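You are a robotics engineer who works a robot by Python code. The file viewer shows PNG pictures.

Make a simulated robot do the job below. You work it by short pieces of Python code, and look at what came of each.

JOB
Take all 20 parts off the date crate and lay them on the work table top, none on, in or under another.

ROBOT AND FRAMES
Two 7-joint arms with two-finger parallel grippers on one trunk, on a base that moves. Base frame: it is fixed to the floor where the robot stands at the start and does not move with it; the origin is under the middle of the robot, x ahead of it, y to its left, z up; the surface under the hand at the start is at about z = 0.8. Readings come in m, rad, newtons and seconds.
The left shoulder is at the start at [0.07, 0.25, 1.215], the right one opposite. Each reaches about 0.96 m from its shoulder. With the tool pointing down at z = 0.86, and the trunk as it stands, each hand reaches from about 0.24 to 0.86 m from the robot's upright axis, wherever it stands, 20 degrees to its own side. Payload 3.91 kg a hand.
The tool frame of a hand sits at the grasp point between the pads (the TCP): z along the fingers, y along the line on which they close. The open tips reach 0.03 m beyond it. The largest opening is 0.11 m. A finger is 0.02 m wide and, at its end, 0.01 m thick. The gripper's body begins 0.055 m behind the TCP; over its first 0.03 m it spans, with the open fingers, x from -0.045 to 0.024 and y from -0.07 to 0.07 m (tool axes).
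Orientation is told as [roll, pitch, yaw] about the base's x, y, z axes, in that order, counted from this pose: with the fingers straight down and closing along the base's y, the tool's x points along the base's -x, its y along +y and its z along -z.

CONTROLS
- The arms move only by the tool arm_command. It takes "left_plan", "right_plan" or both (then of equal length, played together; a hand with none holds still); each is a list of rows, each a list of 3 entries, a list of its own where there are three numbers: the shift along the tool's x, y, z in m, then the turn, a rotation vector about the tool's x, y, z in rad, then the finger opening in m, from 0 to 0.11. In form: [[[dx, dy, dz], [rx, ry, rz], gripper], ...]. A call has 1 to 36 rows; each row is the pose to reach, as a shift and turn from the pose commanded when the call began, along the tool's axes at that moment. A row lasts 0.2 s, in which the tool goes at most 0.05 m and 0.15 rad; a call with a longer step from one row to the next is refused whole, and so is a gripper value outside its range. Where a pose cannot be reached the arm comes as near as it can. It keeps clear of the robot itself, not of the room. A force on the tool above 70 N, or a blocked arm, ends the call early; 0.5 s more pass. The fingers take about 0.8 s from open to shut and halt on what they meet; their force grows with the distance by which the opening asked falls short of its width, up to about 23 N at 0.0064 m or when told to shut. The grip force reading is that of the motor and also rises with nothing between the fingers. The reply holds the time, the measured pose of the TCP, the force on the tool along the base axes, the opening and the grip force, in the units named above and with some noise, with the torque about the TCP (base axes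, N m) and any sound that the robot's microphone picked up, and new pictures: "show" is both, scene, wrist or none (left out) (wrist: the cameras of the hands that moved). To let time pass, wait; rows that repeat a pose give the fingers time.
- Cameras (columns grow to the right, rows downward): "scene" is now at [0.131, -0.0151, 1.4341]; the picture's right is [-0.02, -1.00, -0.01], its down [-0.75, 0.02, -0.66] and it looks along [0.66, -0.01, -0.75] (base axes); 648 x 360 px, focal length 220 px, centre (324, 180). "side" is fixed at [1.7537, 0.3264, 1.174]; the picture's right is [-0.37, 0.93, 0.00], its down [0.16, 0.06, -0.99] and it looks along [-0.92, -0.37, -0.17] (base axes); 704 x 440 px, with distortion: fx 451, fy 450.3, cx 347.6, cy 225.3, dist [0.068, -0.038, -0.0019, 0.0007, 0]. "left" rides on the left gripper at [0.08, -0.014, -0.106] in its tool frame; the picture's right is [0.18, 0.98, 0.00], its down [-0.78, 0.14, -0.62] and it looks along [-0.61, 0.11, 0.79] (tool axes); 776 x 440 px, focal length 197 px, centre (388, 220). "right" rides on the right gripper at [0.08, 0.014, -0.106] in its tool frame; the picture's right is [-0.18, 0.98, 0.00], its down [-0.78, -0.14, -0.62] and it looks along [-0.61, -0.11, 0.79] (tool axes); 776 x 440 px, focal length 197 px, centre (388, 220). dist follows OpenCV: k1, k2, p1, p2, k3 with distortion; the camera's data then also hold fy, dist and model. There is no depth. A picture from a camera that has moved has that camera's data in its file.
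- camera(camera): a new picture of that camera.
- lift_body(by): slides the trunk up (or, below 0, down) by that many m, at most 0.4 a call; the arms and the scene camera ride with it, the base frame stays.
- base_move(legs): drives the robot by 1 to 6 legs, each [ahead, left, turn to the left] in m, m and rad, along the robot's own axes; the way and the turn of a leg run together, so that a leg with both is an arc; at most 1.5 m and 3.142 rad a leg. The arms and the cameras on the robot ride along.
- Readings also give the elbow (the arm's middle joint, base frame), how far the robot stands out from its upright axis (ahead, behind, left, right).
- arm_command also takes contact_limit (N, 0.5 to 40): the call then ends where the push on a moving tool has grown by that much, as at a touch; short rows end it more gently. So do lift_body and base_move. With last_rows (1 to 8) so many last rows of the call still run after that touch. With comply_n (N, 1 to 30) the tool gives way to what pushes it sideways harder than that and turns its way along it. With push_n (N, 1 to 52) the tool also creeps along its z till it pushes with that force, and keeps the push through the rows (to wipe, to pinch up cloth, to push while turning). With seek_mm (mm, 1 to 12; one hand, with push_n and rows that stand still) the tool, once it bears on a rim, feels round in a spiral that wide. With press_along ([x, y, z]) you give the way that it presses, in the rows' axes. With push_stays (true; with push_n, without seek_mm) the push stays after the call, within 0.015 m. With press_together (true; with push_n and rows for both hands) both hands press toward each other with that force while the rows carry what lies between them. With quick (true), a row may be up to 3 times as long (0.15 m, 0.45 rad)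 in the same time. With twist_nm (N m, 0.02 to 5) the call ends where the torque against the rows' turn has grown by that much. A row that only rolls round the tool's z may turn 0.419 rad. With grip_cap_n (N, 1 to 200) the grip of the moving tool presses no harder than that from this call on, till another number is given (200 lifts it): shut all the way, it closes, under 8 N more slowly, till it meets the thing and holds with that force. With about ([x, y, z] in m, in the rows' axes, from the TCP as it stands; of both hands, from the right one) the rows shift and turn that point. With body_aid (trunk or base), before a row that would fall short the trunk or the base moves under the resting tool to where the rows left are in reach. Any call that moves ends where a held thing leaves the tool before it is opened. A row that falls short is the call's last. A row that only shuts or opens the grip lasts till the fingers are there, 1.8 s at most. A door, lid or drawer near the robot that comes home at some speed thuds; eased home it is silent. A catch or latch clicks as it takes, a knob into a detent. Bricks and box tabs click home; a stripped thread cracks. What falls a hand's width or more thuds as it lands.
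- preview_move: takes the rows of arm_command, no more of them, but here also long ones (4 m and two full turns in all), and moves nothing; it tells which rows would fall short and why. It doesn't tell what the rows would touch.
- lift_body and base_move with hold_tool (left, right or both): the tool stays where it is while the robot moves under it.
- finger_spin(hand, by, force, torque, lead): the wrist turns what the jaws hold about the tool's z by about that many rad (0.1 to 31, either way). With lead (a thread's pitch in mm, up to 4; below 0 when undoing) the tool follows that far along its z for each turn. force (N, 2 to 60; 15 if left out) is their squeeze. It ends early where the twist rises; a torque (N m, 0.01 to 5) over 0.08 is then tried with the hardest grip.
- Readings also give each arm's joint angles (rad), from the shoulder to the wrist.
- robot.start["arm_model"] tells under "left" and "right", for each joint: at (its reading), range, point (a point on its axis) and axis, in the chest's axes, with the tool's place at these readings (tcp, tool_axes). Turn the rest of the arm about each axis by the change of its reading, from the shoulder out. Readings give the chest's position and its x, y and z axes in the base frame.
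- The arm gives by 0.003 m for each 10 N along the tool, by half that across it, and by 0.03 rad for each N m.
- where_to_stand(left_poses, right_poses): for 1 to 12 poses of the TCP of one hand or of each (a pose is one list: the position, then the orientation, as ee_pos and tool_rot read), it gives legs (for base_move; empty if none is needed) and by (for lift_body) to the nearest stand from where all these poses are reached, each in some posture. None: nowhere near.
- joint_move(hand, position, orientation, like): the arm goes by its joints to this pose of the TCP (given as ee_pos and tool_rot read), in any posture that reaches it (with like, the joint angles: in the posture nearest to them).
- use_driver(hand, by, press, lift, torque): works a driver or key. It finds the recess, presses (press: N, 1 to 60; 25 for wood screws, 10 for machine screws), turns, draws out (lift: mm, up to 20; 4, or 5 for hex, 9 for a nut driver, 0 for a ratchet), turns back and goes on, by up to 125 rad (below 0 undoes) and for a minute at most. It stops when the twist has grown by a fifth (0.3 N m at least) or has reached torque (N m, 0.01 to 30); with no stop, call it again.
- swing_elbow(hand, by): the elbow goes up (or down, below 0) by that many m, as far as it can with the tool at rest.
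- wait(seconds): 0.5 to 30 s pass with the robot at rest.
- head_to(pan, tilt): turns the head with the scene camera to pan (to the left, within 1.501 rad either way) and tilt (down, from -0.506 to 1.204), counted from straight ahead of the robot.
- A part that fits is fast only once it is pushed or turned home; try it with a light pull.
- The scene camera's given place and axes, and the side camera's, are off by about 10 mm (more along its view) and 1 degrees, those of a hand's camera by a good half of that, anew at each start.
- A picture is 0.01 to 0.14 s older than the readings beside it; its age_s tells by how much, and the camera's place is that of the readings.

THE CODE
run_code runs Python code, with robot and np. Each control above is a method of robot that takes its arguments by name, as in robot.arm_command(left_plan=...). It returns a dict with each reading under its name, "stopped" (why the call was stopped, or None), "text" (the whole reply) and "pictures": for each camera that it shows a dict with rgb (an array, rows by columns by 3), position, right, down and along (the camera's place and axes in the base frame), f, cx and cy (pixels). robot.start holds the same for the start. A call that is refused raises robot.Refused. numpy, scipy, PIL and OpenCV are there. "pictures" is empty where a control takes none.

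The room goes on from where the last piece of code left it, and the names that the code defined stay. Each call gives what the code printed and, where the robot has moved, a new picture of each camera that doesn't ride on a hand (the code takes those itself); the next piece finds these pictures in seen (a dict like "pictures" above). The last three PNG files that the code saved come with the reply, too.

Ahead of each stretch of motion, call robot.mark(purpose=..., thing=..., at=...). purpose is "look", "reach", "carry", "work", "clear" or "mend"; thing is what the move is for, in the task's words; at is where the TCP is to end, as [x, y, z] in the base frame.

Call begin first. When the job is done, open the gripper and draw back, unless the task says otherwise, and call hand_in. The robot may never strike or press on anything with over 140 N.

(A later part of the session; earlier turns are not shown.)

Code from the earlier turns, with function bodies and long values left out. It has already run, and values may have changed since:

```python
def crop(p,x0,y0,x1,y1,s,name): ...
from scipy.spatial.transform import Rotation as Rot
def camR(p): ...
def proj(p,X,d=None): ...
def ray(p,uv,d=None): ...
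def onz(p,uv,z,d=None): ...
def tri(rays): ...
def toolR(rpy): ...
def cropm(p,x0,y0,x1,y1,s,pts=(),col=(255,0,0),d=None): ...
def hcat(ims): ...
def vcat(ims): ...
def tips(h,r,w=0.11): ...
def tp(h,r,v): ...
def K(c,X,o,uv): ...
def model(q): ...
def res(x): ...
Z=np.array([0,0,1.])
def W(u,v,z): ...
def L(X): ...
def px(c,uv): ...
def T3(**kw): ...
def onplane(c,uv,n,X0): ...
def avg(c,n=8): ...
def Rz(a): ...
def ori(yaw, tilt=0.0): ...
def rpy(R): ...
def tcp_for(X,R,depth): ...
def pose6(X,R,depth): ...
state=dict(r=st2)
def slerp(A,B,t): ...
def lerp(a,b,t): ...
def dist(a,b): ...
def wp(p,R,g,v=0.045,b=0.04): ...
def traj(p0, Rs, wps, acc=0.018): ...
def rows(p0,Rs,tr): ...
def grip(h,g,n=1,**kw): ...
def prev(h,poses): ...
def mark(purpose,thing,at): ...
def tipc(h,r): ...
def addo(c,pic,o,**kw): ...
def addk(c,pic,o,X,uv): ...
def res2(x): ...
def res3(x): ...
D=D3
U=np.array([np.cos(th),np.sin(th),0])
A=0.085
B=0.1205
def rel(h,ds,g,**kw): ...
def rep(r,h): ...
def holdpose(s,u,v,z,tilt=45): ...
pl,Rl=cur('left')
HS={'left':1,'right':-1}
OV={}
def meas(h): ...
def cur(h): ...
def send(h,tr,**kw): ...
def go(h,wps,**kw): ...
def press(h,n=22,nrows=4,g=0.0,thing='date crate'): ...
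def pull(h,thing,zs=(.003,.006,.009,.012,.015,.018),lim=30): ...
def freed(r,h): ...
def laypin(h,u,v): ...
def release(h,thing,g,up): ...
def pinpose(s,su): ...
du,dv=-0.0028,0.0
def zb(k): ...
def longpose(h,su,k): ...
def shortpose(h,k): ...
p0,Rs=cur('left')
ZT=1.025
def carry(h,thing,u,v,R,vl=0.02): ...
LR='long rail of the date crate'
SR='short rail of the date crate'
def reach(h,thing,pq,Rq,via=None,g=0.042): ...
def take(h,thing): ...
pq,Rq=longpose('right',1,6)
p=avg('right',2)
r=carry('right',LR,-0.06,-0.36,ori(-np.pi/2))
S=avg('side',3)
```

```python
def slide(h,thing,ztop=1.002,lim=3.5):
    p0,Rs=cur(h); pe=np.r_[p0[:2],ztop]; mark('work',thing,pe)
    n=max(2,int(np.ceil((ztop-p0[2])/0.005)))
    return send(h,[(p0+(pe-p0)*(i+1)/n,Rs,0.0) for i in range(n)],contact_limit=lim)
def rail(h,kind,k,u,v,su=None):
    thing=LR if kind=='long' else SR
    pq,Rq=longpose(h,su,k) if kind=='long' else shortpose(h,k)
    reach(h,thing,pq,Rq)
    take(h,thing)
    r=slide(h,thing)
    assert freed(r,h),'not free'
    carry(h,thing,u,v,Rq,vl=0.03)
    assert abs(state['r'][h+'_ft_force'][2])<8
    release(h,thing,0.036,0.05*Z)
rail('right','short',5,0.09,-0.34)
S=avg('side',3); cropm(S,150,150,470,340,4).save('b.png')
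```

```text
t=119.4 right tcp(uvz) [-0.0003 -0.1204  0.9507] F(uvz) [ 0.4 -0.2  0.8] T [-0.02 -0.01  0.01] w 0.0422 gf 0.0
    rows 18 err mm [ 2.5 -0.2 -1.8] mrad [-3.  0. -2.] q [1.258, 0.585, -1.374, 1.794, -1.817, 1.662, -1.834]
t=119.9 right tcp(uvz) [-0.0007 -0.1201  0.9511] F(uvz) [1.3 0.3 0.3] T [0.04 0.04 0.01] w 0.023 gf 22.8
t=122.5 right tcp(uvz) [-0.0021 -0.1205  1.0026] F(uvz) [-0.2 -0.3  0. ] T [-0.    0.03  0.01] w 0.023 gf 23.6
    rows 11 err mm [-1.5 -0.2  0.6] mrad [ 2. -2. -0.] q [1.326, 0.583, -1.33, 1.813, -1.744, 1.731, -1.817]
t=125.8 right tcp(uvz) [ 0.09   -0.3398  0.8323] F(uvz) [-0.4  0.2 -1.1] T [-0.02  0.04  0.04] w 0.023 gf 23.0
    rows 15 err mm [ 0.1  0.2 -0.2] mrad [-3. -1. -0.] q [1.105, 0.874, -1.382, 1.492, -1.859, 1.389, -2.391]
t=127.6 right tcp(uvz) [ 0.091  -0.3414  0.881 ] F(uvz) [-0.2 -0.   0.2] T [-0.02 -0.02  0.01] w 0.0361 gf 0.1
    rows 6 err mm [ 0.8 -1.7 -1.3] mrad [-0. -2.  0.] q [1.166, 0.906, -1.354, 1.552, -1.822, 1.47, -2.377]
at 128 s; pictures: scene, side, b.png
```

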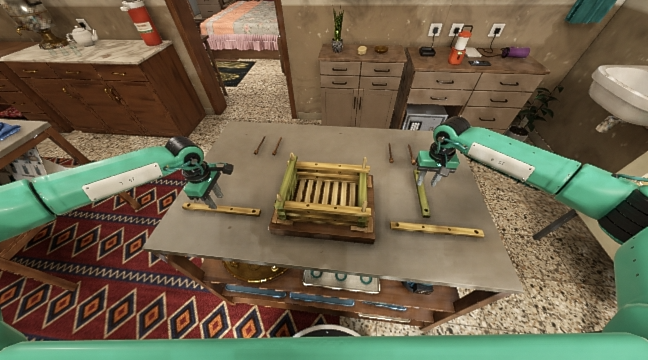

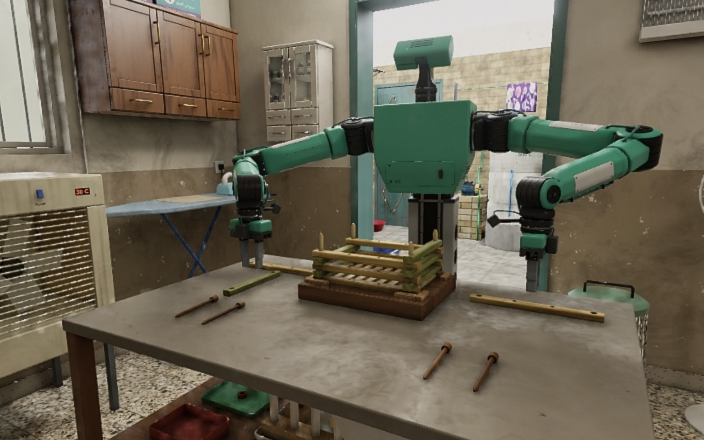

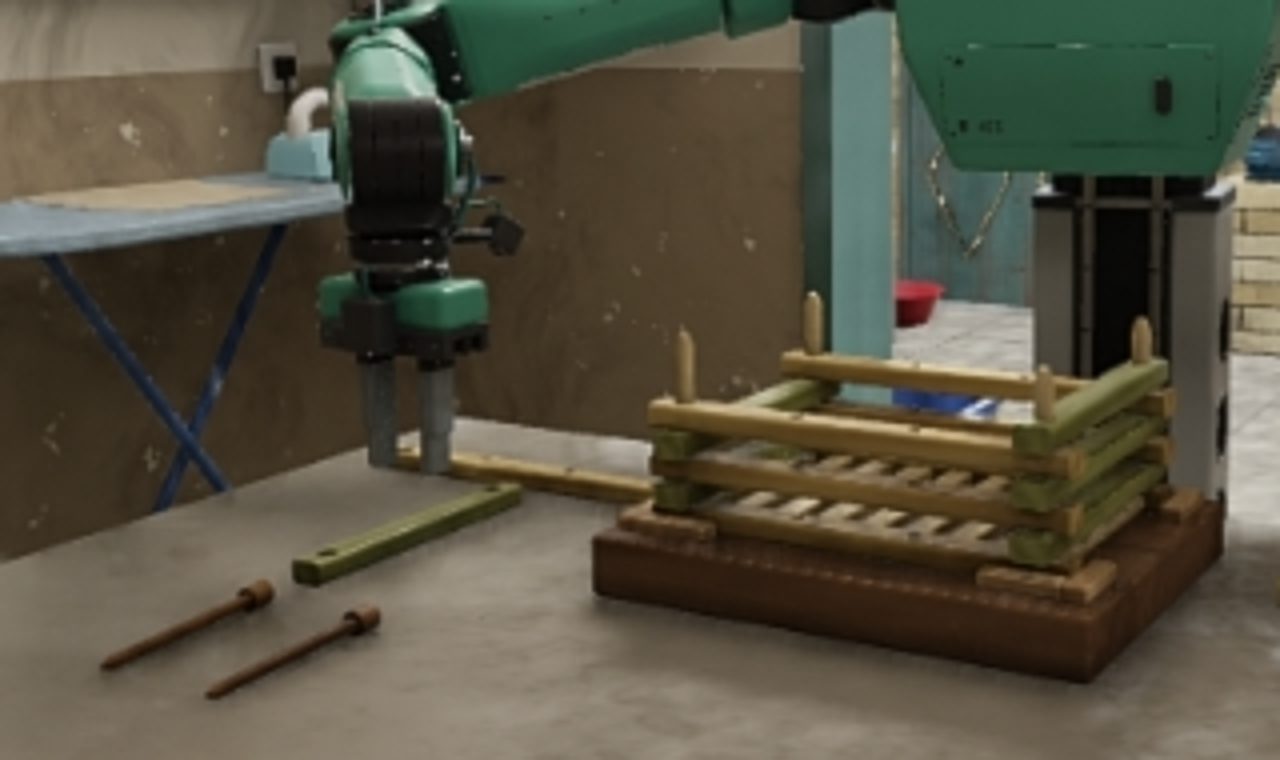

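```python
def send(h,tr,**kw):
    p0,Rs=cur(h)
    r=robot.arm_command(**{h+'_plan':rows(p0,Rs,tr)},**kw); state['r']=r; OV.pop(h,None); rep(r,h)
    p,R=meas(h); print('    rows',len(tr),'err mm',np.round((p-tr[-1][0])*1000,1),'mrad',np.round(Rot.from_matrix(R@tr[-1][1].T).as_rotvec()*1000,0))
    if r['stopped'] is None and np.linalg.norm(p-tr[-1][0])<0.005:
        OV[h]=lerp(tr[-1][:2],(p,R),0.35)
    return r
dv=-0.0005
rail('left','short',5,0.09,0.34)
rail('left','long',4,-0.11,0.36,su=-1)
S=avg('side',3); cropm(S,280,180,660,420,3.5).save('b.png')
```

```text
t=131.7 left tcp(uvz) [-0.0034  0.1207  0.9537] F(uvz) [ 0.  -1.1 -0.1] T [-0.01  0.02  0.02] w 0.0421 gf 0.2
    rows 18 err mm [-0.5  0.8  1.2] mrad [-8. -4.  2.]
t=132.4 left tcp(uvz) [-0.0035  0.1204  0.9534] F(uvz) [1.1 0.6 0.7] T [ 0.01  0.   -0.02] w 0.023 gf 23.1
t=134.8 left tcp(uvz) [-0.0031  0.1212  1.0033] F(uvz) [ 0.5 -0.2 -0.5] T [-0.04 -0.02 -0.04] w 0.023 gf 23.1
    rows 10 err mm [0.1 1.  1.3] mrad [-3. -5.  1.]
t=138.1 left tcp(uvz) [0.0894 0.3397 0.8336] F(uvz) [-0.5  0.4  0.4] T [-0.02 -0.09 -0.02] w 0.023 gf 23.2
    rows 15 err mm [-0.6 -0.2  1.1] mrad [-2. -5.  2.]
t=139.9 left tcp(uvz) [0.0892 0.3409 0.8825] F(uvz) [-0.3 -0.6  0.1] T [ 0.02 -0.01  0.03] w 0.0359 gf 0.1
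    rows 6 err mm [-0.4  1.1 -0.4] mrad [ 1.  5. -1.]
t=144.2 left tcp(uvz) [-0.0868 -0.0011  0.937 ] F(uvz) [ 0.2 -0.6  0.3] T [ 0.03 -0.02 -0.03] w 0.0421 gf 0.1
    rows 19 err mm [ 0.9 -0.8  0.5] mrad [3. 3. 0.]
t=144.8 left tcp(uvz) [-0.0873 -0.0013  0.9372] F(uvz) [-0.2  0.6  1.5] T [-0.22  0.01 -0.03] w 0.0231 gf 23.2
t=148.1 left tcp(uvz) [-0.0877 -0.0009  1.0018] F(uvz) [-0.2 -0.4 -0.9] T [-0.02  0.03  0.  ] w 0.0231 gf 22.4
    rows 14 err mm [-0.3 -0.1 -0.2] mrad [-1. -1.  1.]
t=151.9 left tcp(uvz) [-0.11    0.3585  0.8334] F(uvz) [ 0.4  0.6 -0.5] T [-0.02 -0.   -0.01] w 0.0231 gf 22.9
    rows 17 err mm [-0.2 -1.5  0.9] mrad [-2.  1.  1.]
t=153.8 left tcp(uvz) [-0.1107  0.3599  0.8824] F(uvz) [-0.3 -0.6 -0.1] T [-0.02 -0.02 -0.01] w 0.0362 gf 0.0
    rows 6 err mm [-0.6  0.6 -0.4] mrad [ 1. -0.  1.]
at 154 s; pictures: scene, side, b.png
```

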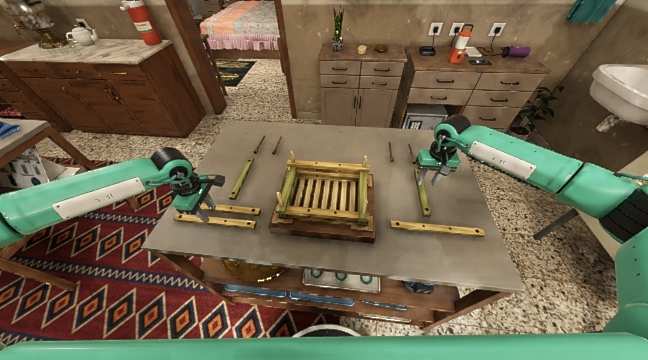

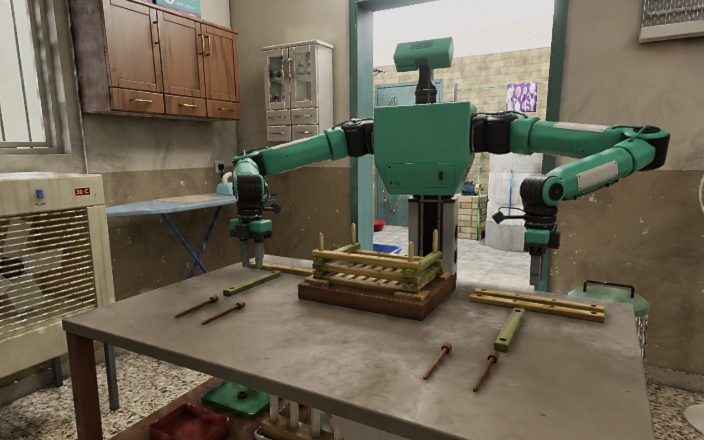

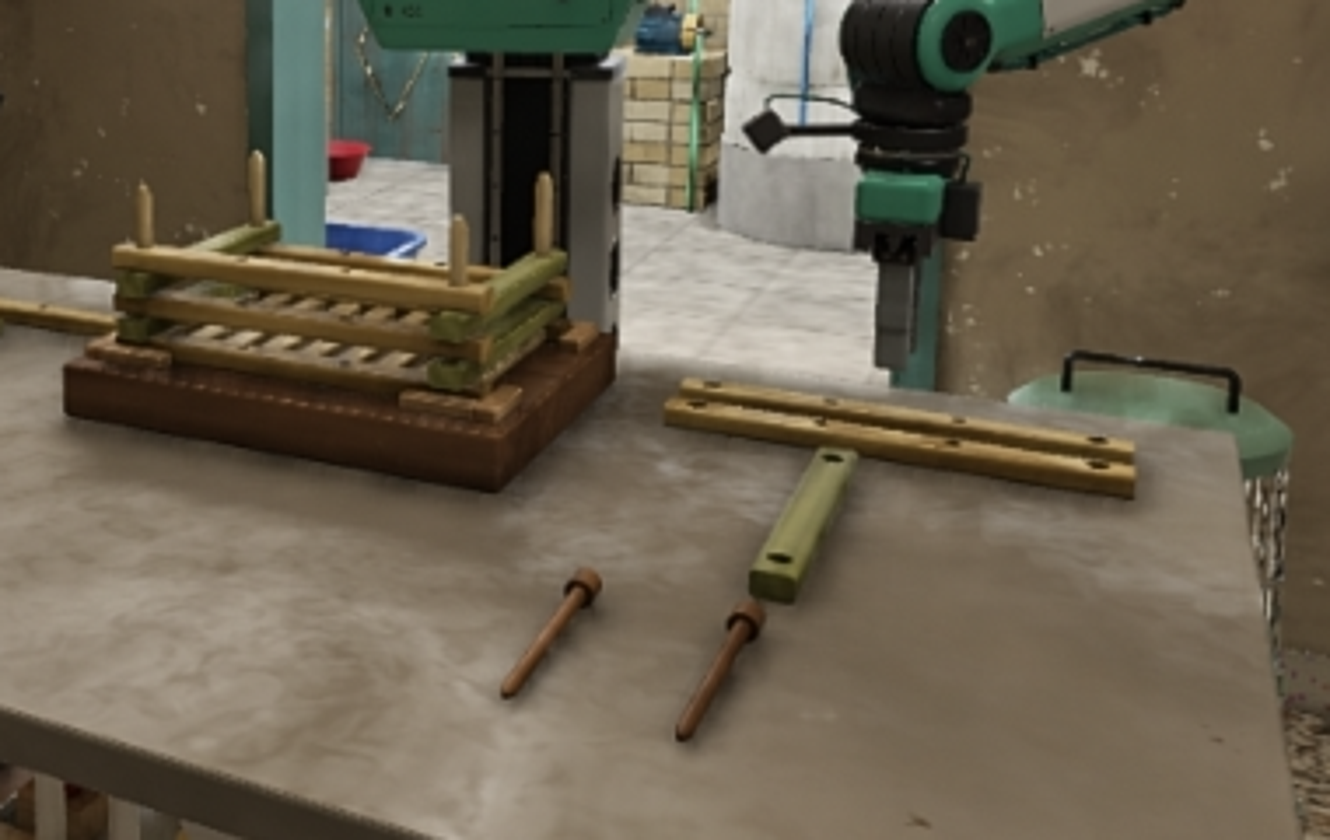

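```python
rail('right','long',4,-0.11,-0.36,su=1)
rail('right','short',3,0.09,-0.29)
p=avg('scene',3); cropm(p,150,115,510,285,4).save('a.png')
```

```text
t=158.2 right tcp(uvz) [ 0.0826 -0.001   0.9377] F(uvz) [ 0.5 -0.2  0.3] T [ 0.01  0.01 -0.01] w 0.0421 gf 0.1
    rows 19 err mm [ 0.3 -0.5  1.2] mrad [ 5.  6. -0.]
t=159.1 right tcp(uvz) [ 0.0828 -0.0006  0.9382] F(uvz) [1.  0.3 0.9] T [-0.03 -0.   -0.06] w 0.0231 gf 22.6
t=162.3 right tcp(uvz) [ 0.0833 -0.0003  1.0039] F(uvz) [-0.1  0.2 -0.4] T [-0.03 -0.    0.  ] w 0.0231 gf 23.1
    rows 14 err mm [1.  0.3 1.9] mrad [ 5.  1. -1.]
t=166.3 right tcp(uvz) [-0.1116 -0.3602  0.8369] F(uvz) [-1.9 -2.1 10.9] T [-0.01  0.09  0.01] w 0.0231 gf 23.6
    rows 18 err mm [-1.7 -0.   4.4] mrad [ 1. -1.  2.]
Traceback (most recent call last):
  File "code34", line 2, in <module>
    rail('right','long',4,-0.11,-0.36,su=1)
    ~~~~^^^^^^^^^^^^^^^^^^^^^^^^^^^^^^^^^^^
  File "code32", line 14, in rail
    assert abs(state['r'][h+'_ft_force'][2])<8
           ^^^^^^^^^^^^^^^^^^^^^^^^^^^^^^^^^^^
AssertionError
at 166 s; pictures: scene, side
```

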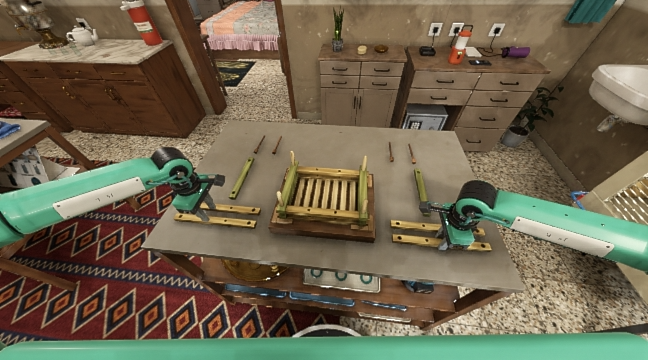

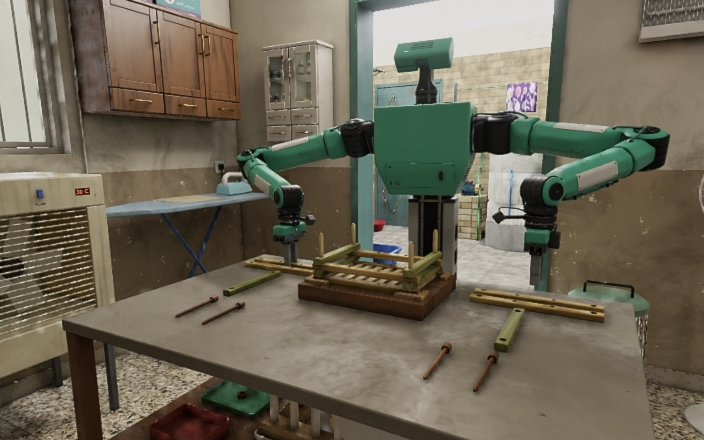

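```python
OV['right']=(W(-0.11,-0.36,0.8335),ori(-np.pi/2))
release('right',LR,0.036,0.05*Z)
def carry(h,thing,u,v,R,vl=0.02,dz=0.033):
    p0,Rs=cur(h); pe=W(u,v,0.8003+dz); mark('carry',thing,pe)
    return go(h,[wp(np.r_[p0[:2],ZT],Rs,0.0,v=vl,b=0.02),wp(W(u,v,ZT),R,0.0,b=0.05),wp(pe+0.015*Z,R,0.0,v=0.04,b=0.005),wp(pe,R,0.0,v=0.007)])
def rail(h,kind,k,u,v,su=None):
    thing=LR if kind=='long' else SR
    pq,Rq=longpose(h,su,k) if kind=='long' else shortpose(h,k)
    r1=reach(h,thing,pq,Rq)
    r2=take(h,thing)
    dz=(r1[h+'_ee_pos'][2]+r2[h+'_ee_pos'][2])/2-zb(k)
    r=slide(h,thing)
    assert freed(r,h),'not free'
    carry(h,thing,u,v,Rq,vl=0.03,dz=dz)
    assert abs(state['r'][h+'_ft_force'][2])<12 and meas(h)[0][2]<0.839
    release(h,thing,0.036,0.05*Z)
rail('right','short',3,0.09,-0.29)
p=avg('scene',3); cropm(p,150,115,510,285,4).save('a.png')
```

```text
t=169.1 right tcp(uvz) [-0.1095 -0.3611  0.8842] F(uvz) [-0.7 -0.2  0.4] T [-0.03 -0.    0.01] w 0.036 gf 0.2
    rows 6 err mm [ 0.3 -1.1  0.7] mrad [ 1. -1.  2.]
t=173.2 right tcp(uvz) [-0.0029 -0.1198  0.9209] F(uvz) [-1.   0.7  0.1] T [ 0.01 -0.02 -0.02] w 0.042 gf 0.0
    rows 19 err mm [0.  1.2 0.4] mrad [-1.  4. -2.]
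t=173.8 right tcp(uvz) [-0.0026 -0.1198  0.9213] F(uvz) [-0.9  0.2 -0.1] T [0.04 0.02 0.02] w 0.0229 gf 23.1
t=177.6 right tcp(uvz) [-0.0027 -0.1194  1.0004] F(uvz) [-0.1  0.8  0.7] T [ 0.03  0.02 -0.01] w 0.0229 gf 23.1
    rows 17 err mm [ 0.3  1.2 -1.6] mrad [-0.  2. -1.]
t=180.8 right tcp(uvz) [ 0.0909 -0.2898  0.8339] F(uvz) [-0.3 -0.3 -0.4] T [-0.   -0.04 -0.04] w 0.0229 gf 22.9
    rows 14 err mm [0.9 0.1 0. ] mrad [-1.  3. -2.]
t=182.6 right tcp(uvz) [ 0.091  -0.2908  0.8851] F(uvz) [ 0.5 -0.1 -0.6] T [-0.01 -0.04 -0.01] w 0.036 gf 0.1
    rows 6 err mm [ 0.6 -0.9  1.2] mrad [ 1. -0. -3.]
at 183 s; pictures: scene, side, a.png
```

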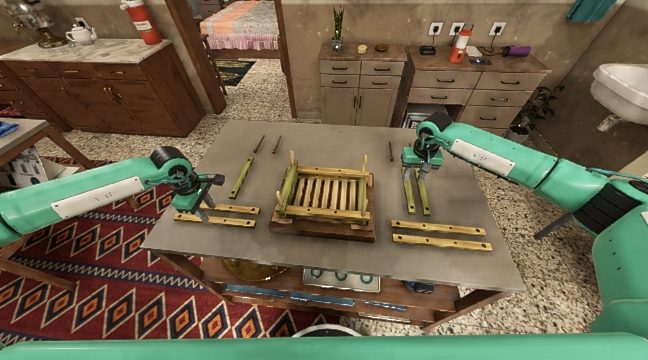

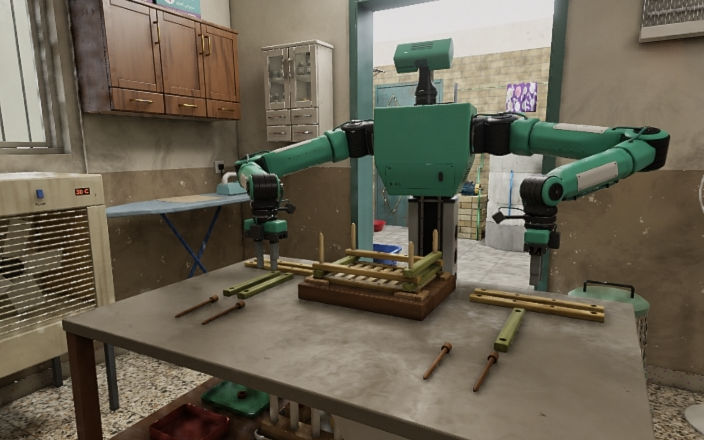

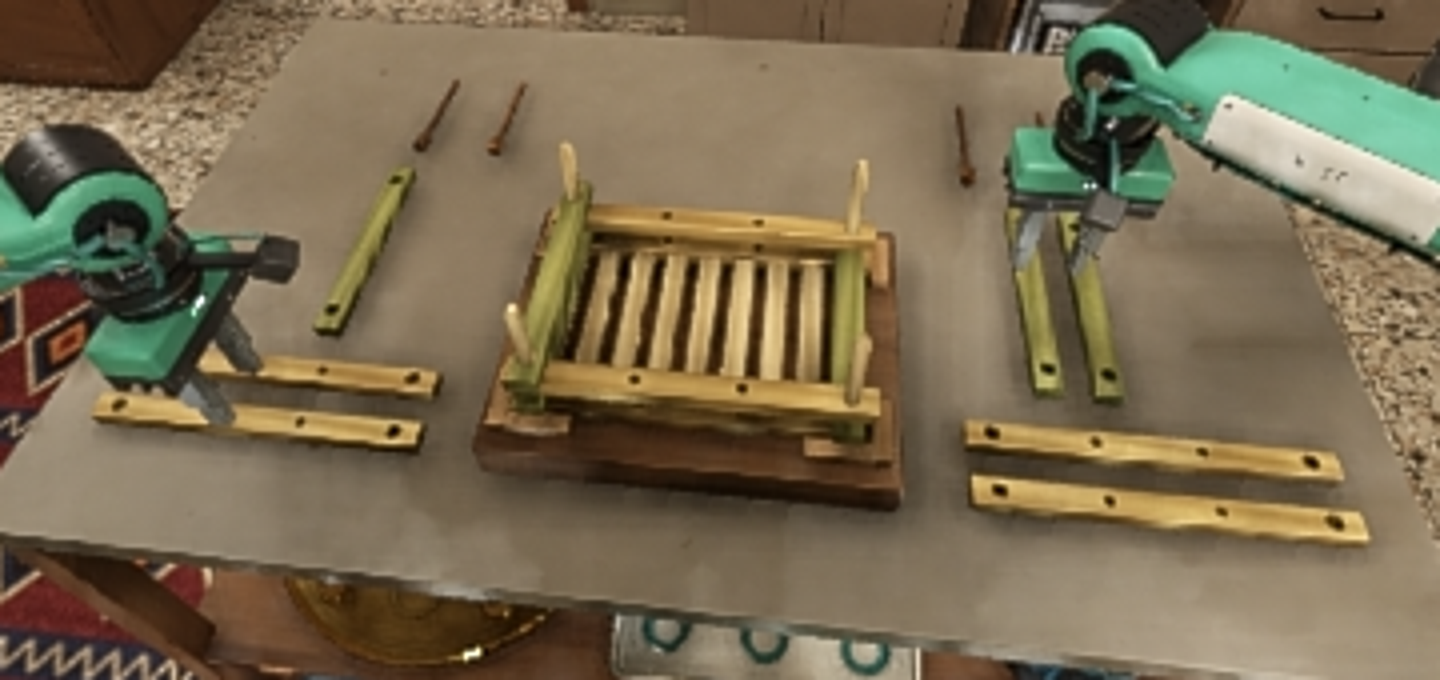

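```python
prev('right',[(W(-.16,-.36,1.025),ori(-np.pi/2)),(W(-.16,-.36,.833),ori(-np.pi/2))])
prev('left',[(W(-.16,.36,1.025),ori(np.pi/2)),(W(-.16,.36,.833),ori(np.pi/2))])
rail('left','short',3,0.09,0.29)
rail('left','long',2,-0.16,0.36,su=-1)
p=avg('scene',3); cropm(p,150,115,510,285,4).save('a.png')
```

```text
every row is in reach
every row is in reach
t=186.9 left tcp(uvz) [-0.0015  0.1205  0.9199] F(uvz) [ 0.6 -0.1  0.7] T [ 0.02 -0.03 -0.02] w 0.0422 gf 0.1
    rows 19 err mm [ 1.4  0.4 -0.6] mrad [ 1.  3. -0.]
t=187.4 left tcp(uvz) [-0.0015  0.1205  0.9194] F(uvz) [-0.5  0.4  0.1] T [0.01 0.05 0.01] w 0.0228 gf 23.1
t=191.2 left tcp(uvz) [-0.0028  0.1191  1.0021] F(uvz) [-0.6 -0.2 -0.9] T [ 0.03 -0.02 -0.01] w 0.0228 gf 23.3
    rows 17 err mm [-0.6 -1.1  0.1] mrad [ 2. -0. -0.]
t=194.4 left tcp(uvz) [0.0908 0.2912 0.8332] F(uvz) [-0.8 -0.1  2.5] T [0.02 0.12 0.  ] w 0.0228 gf 23.2
    rows 14 err mm [0.9 1.1 0.8] mrad [ 2.  1. -0.]
t=196.2 left tcp(uvz) [0.0902 0.2908 0.8838] F(uvz) [0.3 0.  0.4] T [ 0.01 -0.03 -0.03] w 0.036 gf 0.1
    rows 6 err mm [0.  0.4 1.1] mrad [ 2.  0. -1.]
t=201.2 left tcp(uvz) [-0.0883  0.0009  0.9048] F(uvz) [-0.2  0.2  0.2] T [0.02 0.   0.04] w 0.042 gf 0.1
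    rows 20 err mm [-0.3  1.4  0.3] mrad [-1. -5.  0.]
t=202.2 left tcp(uvz) [-0.0871  0.0001  0.9054] F(uvz) [-0.4 -0.3  0. ] T [ 0.01  0.01 -0.06] w 0.0229 gf 22.8
t=206.6 left tcp(uvz) [-0.0882  0.0001  1.003 ] F(uvz) [ 0.8  0.2 -1. ] T [0.02 0.   0.03] w 0.0229 gf 23.4
    rows 20 err mm [-0.2  0.1  1. ] mrad [ 0.  2. -2.]
t=210.9 left tcp(uvz) [-0.1601  0.359   0.8338] F(uvz) [-0.4 -0.9  3.6] T [0.15 0.08 0.01] w 0.0229 gf 23.0
    rows 17 err mm [-0.3 -0.9 -0.1] mrad [ 0.  0. -2.]
t=212.8 left tcp(uvz) [-0.1602  0.3584  0.8819] F(uvz) [ 0.1 -0.5 -0.3] T [ 0.03  0.01 -0.03] w 0.0361 gf 0.0
    rows 6 err mm [-0.4 -1.2 -2. ] mrad [ 2. -2. -1.]
at 213 s; pictures: scene, side, a.png
```

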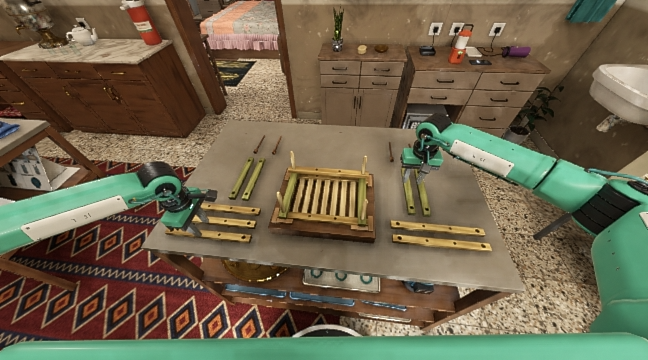

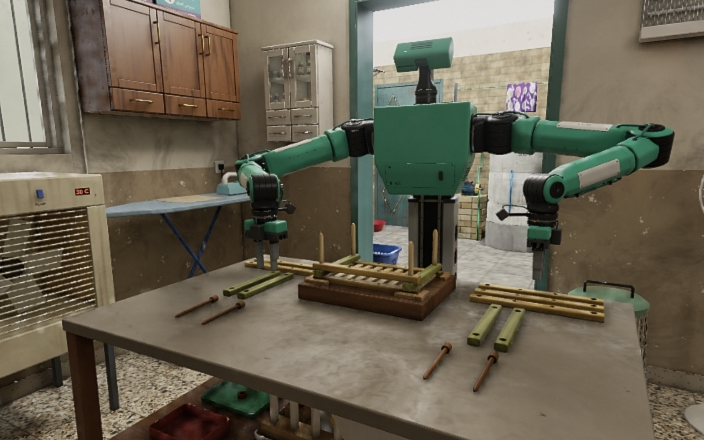

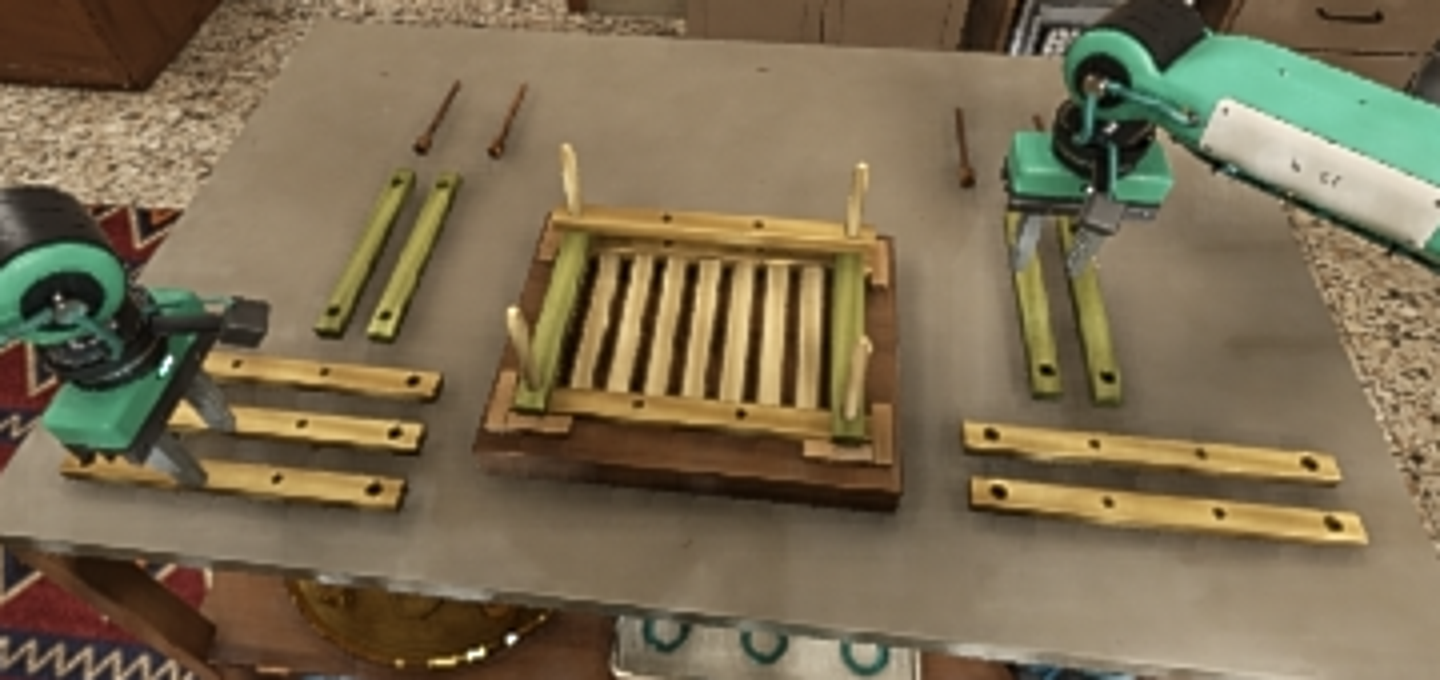

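```python
rail('right','long',2,-0.16,-0.36,su=1)
rail('right','short',1,0.09,-0.24)
p=avg('scene',3); cropm(p,150,115,510,285,4).save('a.png')
```

```text
t=217.5 right tcp(uvz) [ 0.0805 -0.0005  0.9033] F(uvz) [ 0.6 -0.2  0. ] T [0.02 0.01 0.  ] w 0.0419 gf 0.1
    rows 20 err mm [-1.7  0.2 -1.2] mrad [-3.  2.  8.]
t=218.2 right tcp(uvz) [ 0.0824 -0.0029  0.9044] F(uvz) [3.4 0.7 0.4] T [-0.02 -0.06 -0.08] w 0.0232 gf 23.3
t=222.7 right tcp(uvz) [ 0.0814 -0.0002  1.0011] F(uvz) [-0.6  0.  -0.5] T [0.02 0.03 0.  ] w 0.0232 gf 22.9
    rows 20 err mm [-0.2  0.3 -0.9] mrad [ 1.  0. -1.]
t=226.8 right tcp(uvz) [-0.1604 -0.3605  0.834 ] F(uvz) [ 0.2 -2.2  6.5] T [0.06 0.03 0.01] w 0.0232 gf 22.8
    rows 19 err mm [-0.5 -0.4  1.3] mrad [0. 1. 2.]
t=229.4 right tcp(uvz) [-0.1607 -0.3593  0.8826] F(uvz) [-0.1  0.6 -0.5] T [-0.03  0.04 -0.01] w 0.036 gf 0.1
    rows 6 err mm [-0.4  0.9 -0.5] mrad [ 2. -1.  1.]
t=233.8 right tcp(uvz) [-0.0032 -0.1224  0.8877] F(uvz) [ 0.4  0.2 -0.2] T [ 0.01 -0.01  0.04] w 0.0421 gf 0.0
    rows 20 err mm [-0.6 -1.3 -0.8] mrad [ 0.  1. -2.]
t=234.4 right tcp(uvz) [-0.0033 -0.1214  0.8888] F(uvz) [-0.8  2.3  0.2] T [ 0.    0.04 -0.02] w 0.0231 gf 23.0
t=239.5 right tcp(uvz) [-0.0038 -0.1209  1.0026] F(uvz) [0.4 1.4 0. ] T [0.04 0.04 0.03] w 0.0231 gf 23.2
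    rows 23 err mm [-0.8  0.7  0.6] mrad [ 2. -1. -1.]
t=242.6 right tcp(uvz) [ 0.0906 -0.2405  0.8317] F(uvz) [ 0.3  0.1 -1. ] T [0.03 0.02 0.03] w 0.0231 gf 22.9
    rows 13 err mm [ 0.5 -0.6 -1.3] mrad [ 4. -3. -2.]
t=244.4 right tcp(uvz) [ 0.0918 -0.2401  0.8827] F(uvz) [-0.7 -0.1 -0.3] T [0.01 0.   0.  ] w 0.036 gf 0.0
    rows 6 err mm [ 1.6 -0.2  0.1] mrad [ 2. -2. -1.]
at 244 s; pictures: scene, side, a.png
```

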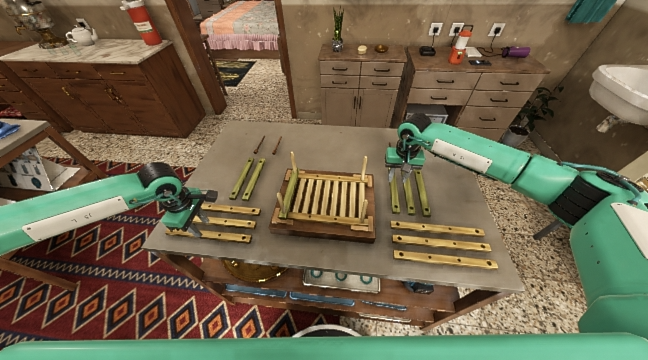

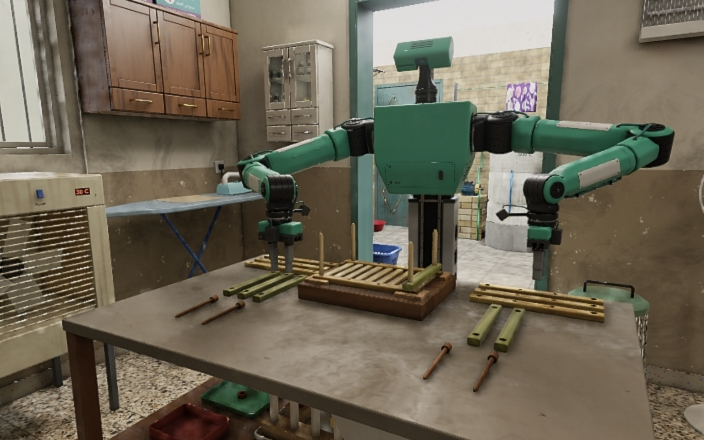

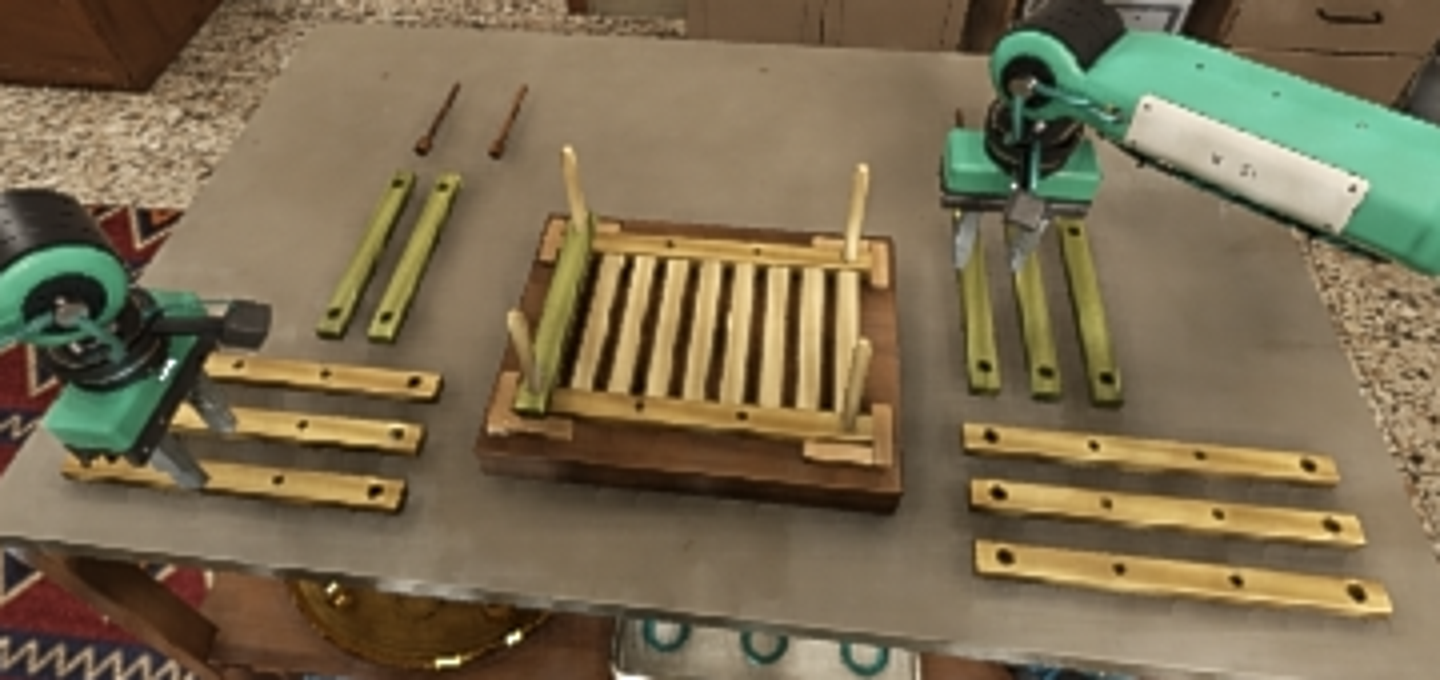

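```python
rail('left','short',1,0.09,0.24)
def posts(z): return [W(a*A+du,b*B+dv,z) for a in(-1,1) for b in(-1,1)]
S=avg('side',4); cropm(S,290,205,470,325,7,posts(.9635)+posts(.8555),d=D['side']).save('b.png')
p=avg('scene',4); cropm(p,255,140,395,250,9,posts(.9635)+posts(.8555),d=D['scene']).save('a.png')
pl=avg('left',2); pr=avg('right',2)
vcat([cropm(pl,0,0,500,300,2.2,posts(.8555),d=D['left']),cropm(pr,276,0,776,300,2.2,posts(.8555),d=D['right'])]).save('c.png')
```

```text
t=248.8 left tcp(uvz) [-0.0038  0.1206  0.888 ] F(uvz) [-0.  -0.6 -0.4] T [0. 0. 0.] w 0.0421 gf 0.1
    rows 20 err mm [-0.9  0.8 -0.5] mrad [-8.  3.  5.]
t=249.3 left tcp(uvz) [-0.0039  0.1205  0.8881] F(uvz) [0.4 0.3 0.5] T [ 0.01 -0.02 -0.02] w 0.0231 gf 22.8
t=254.3 left tcp(uvz) [-0.0026  0.1197  1.0005] F(uvz) [ 0.   0.  -0.3] T [ 0.01 -0.02  0.02] w 0.0231 gf 22.7
    rows 23 err mm [ 0.5 -0.6 -1.5] mrad [-3. -0.  4.]
t=256.1 left tcp(uvz) [0.0781 0.2268 1.0122] F(uvz) [-0.  -0.7 -0.7] T [-0.01 -0.01  0.03] w 0.0 gf 18.2
    ['heard: thud', 'stopped in row 7 (left hand): the held thing left the tool; the commanded pose is now the measured one']
    rows 13 err mm [-13.5 -11.5 179.4] mrad [-1.  0. -3.]
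Traceback (most recent call last):
  File "code38", line 2, in <module>
    rail('left','short',1,0.09,0.24)
    ~~~~^^^^^^^^^^^^^^^^^^^^^^^^^^^^
  File "code35", line 16, in rail
    assert abs(state['r'][h+'_ft_force'][2])<12 and meas(h)[0][2]<0.839
           ^^^^^^^^^^^^^^^^^^^^^^^^^^^^^^^^^^^^^^^^^^^^^^^^^^^^^^^^^^^^
AssertionError
at 256 s; pictures: scene, side
```

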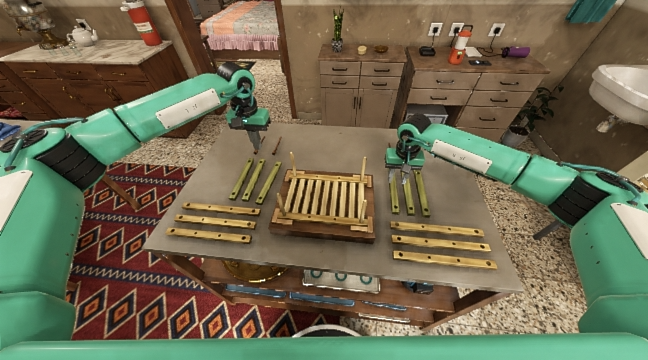

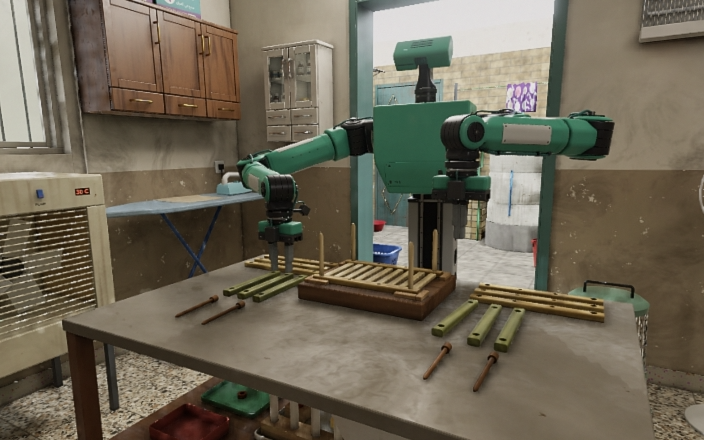

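```python
def posts(z): return [W(a*A+du,b*B+dv,z) for a in(-1,1) for b in(-1,1)]
S=avg('side',5); cropm(S,400,265,560,400,8).save('b.png')
p=avg('scene',5); cropm(p,190,125,330,250,9).save('a.png')
pl=avg('left',3); cropm(pl,200,0,600,300,3.4).save('c.png')
```

```text
at 256 s; pictures: b.png, a.png, c.png
```

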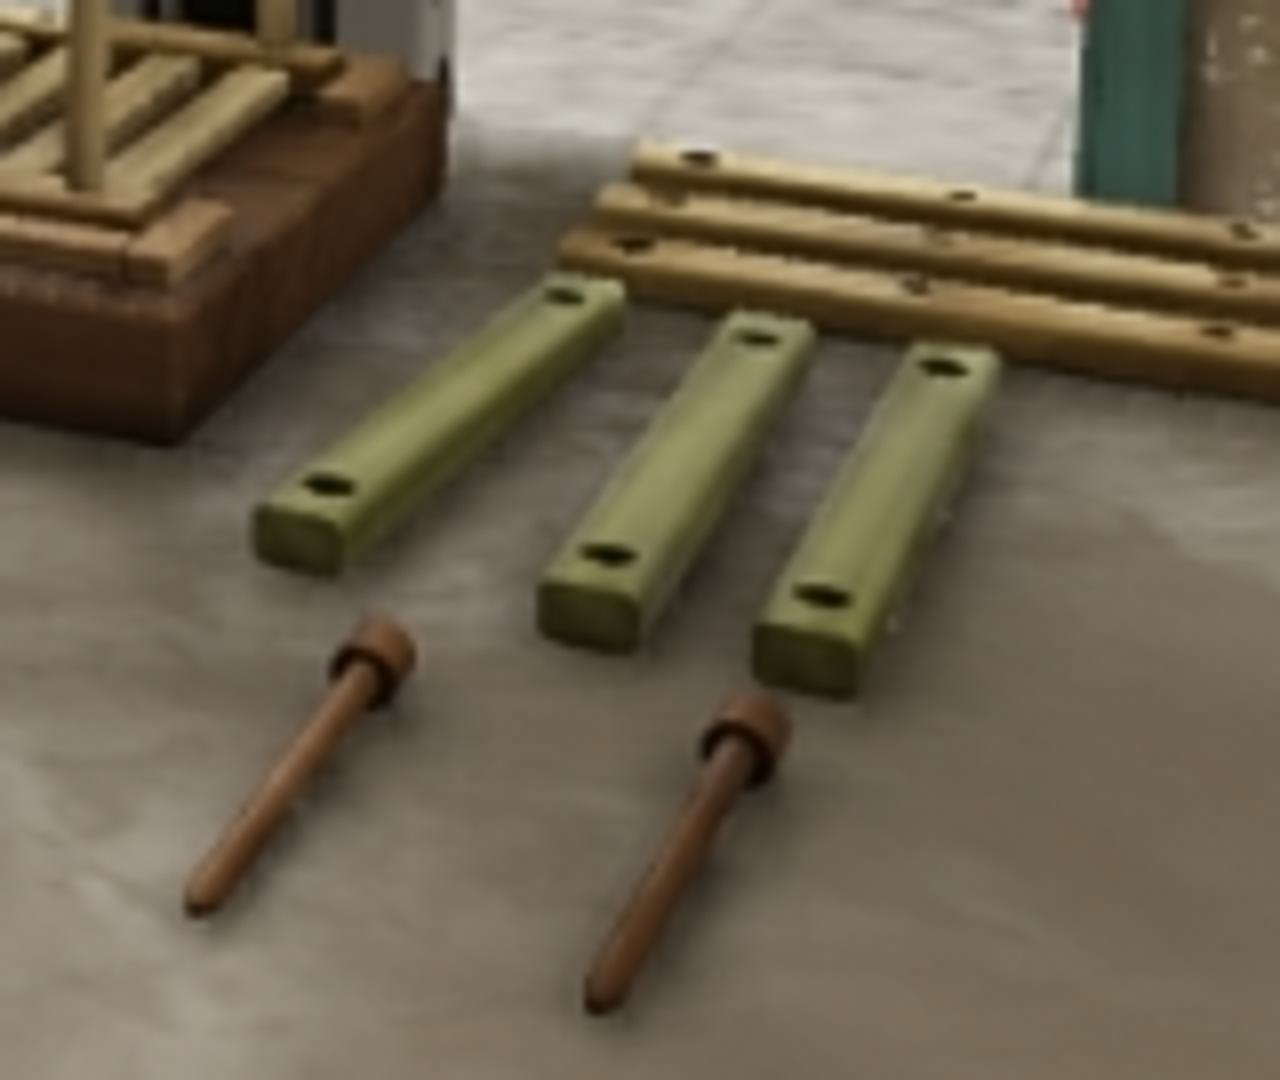

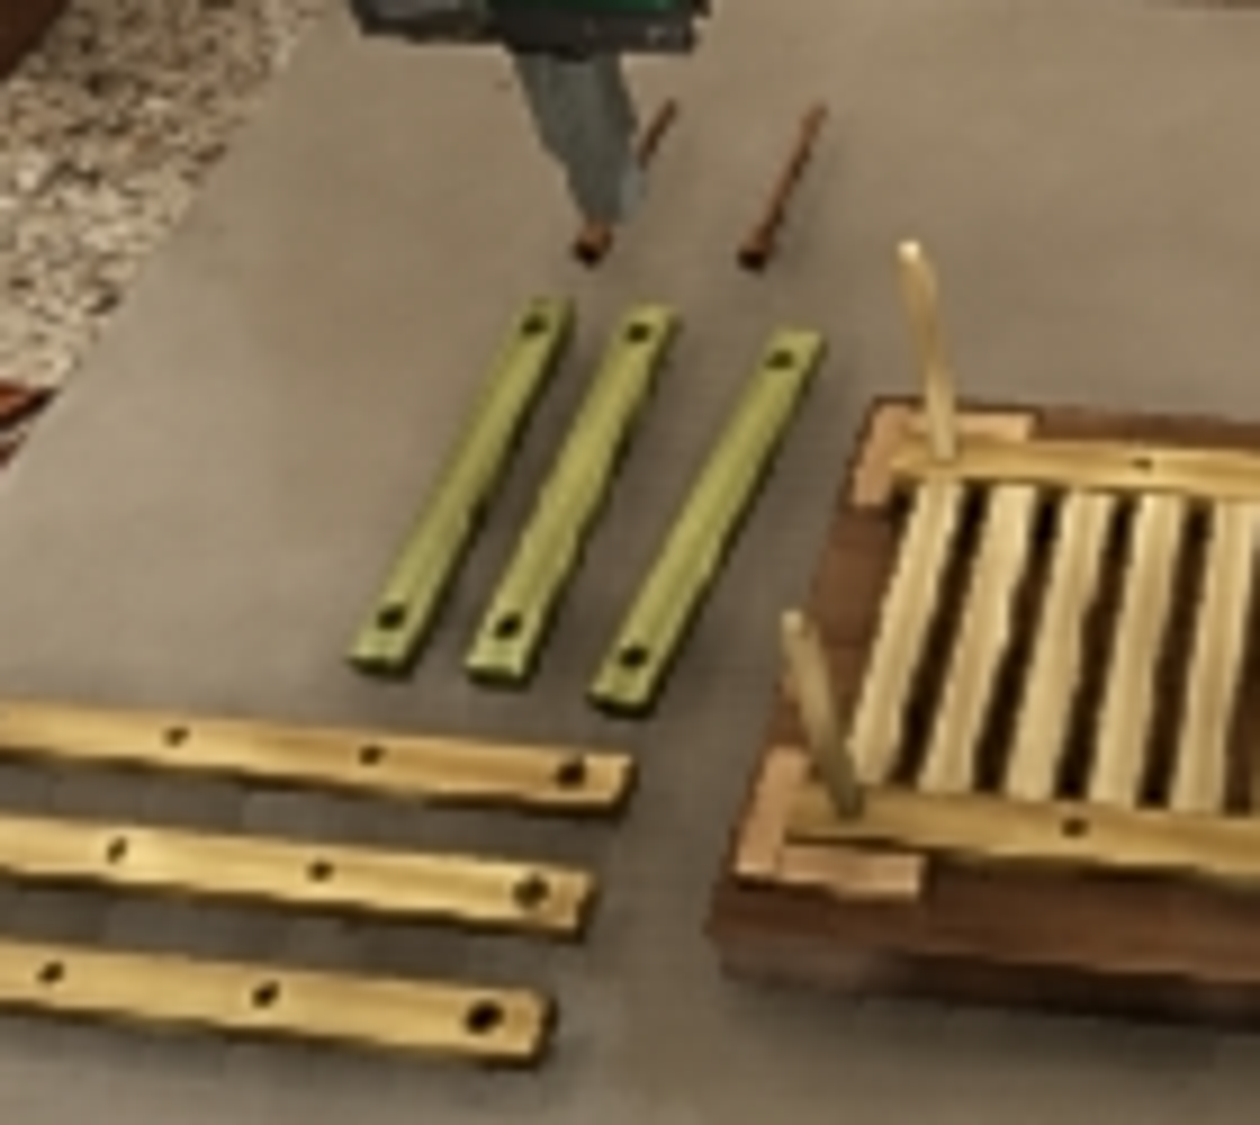

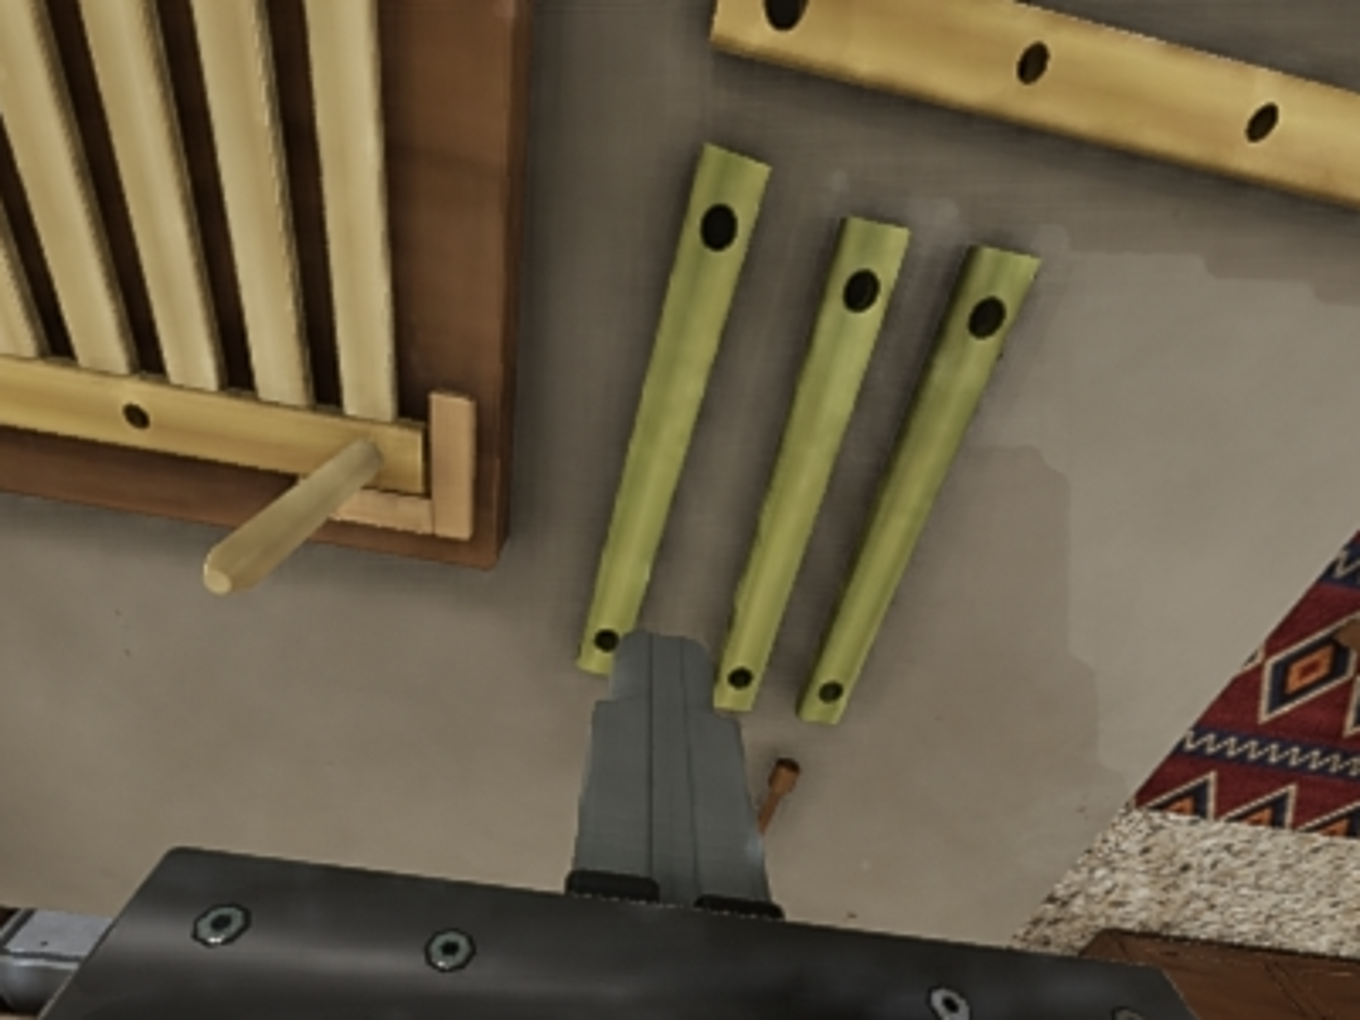

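```python
h1=onz(pl,(200+718/3.4,227/3.4),0.816,D['left']); h2=onz(pl,(200+606/3.4,639/3.4),0.816,D['left'])
s1=onz(S,(400+563/8,265+296/8),0.816,D['side']); s2=onz(S,(400+328/8,265+485/8),0.816,D['side'])
print(L(h1),L(h2),L(s1),L(s2))
print('check, neighbour rail',L(onz(pl,(200+861/3.4,291/3.4),0.816,D['left'])),L(onz(pl,(200+740/3.4,677/3.4),0.816,D['left'])))
print('post FL foot',L(onz(pl,(200+364/3.4,459/3.4),0.8555,D['left'])),'tip',L(onz(pl,(200+218/3.4,580/3.4),0.9635,D['left'])))
S=avg('side',4); cropm(S,290,205,470,325,7,posts(.9635)+posts(.8555),d=D['side']).save('b.png')
p=avg('scene',4); cropm(p,255,140,395,250,9,posts(.9635)+posts(.8555),d=D['scene']).save('a.png')
pr=avg('right',3); cropm(pr,376,0,776,300,3.4,posts(.9635)+posts(.8555),d=D['right']).save('c.png')
```

```text
[-0.0002  0.2341  0.816 ] [0.1683 0.218  0.816 ] [0.0062 0.2366 0.816 ] [0.1771 0.2209 0.816 ]
check, neighbour rail [0.0089 0.2898 0.816 ] [0.1783 0.29   0.816 ]
post FL foot [0.0867 0.1192 0.8555] tip [0.0837 0.1208 0.9635]
at 256 s; pictures: b.png, a.png, c.png
```

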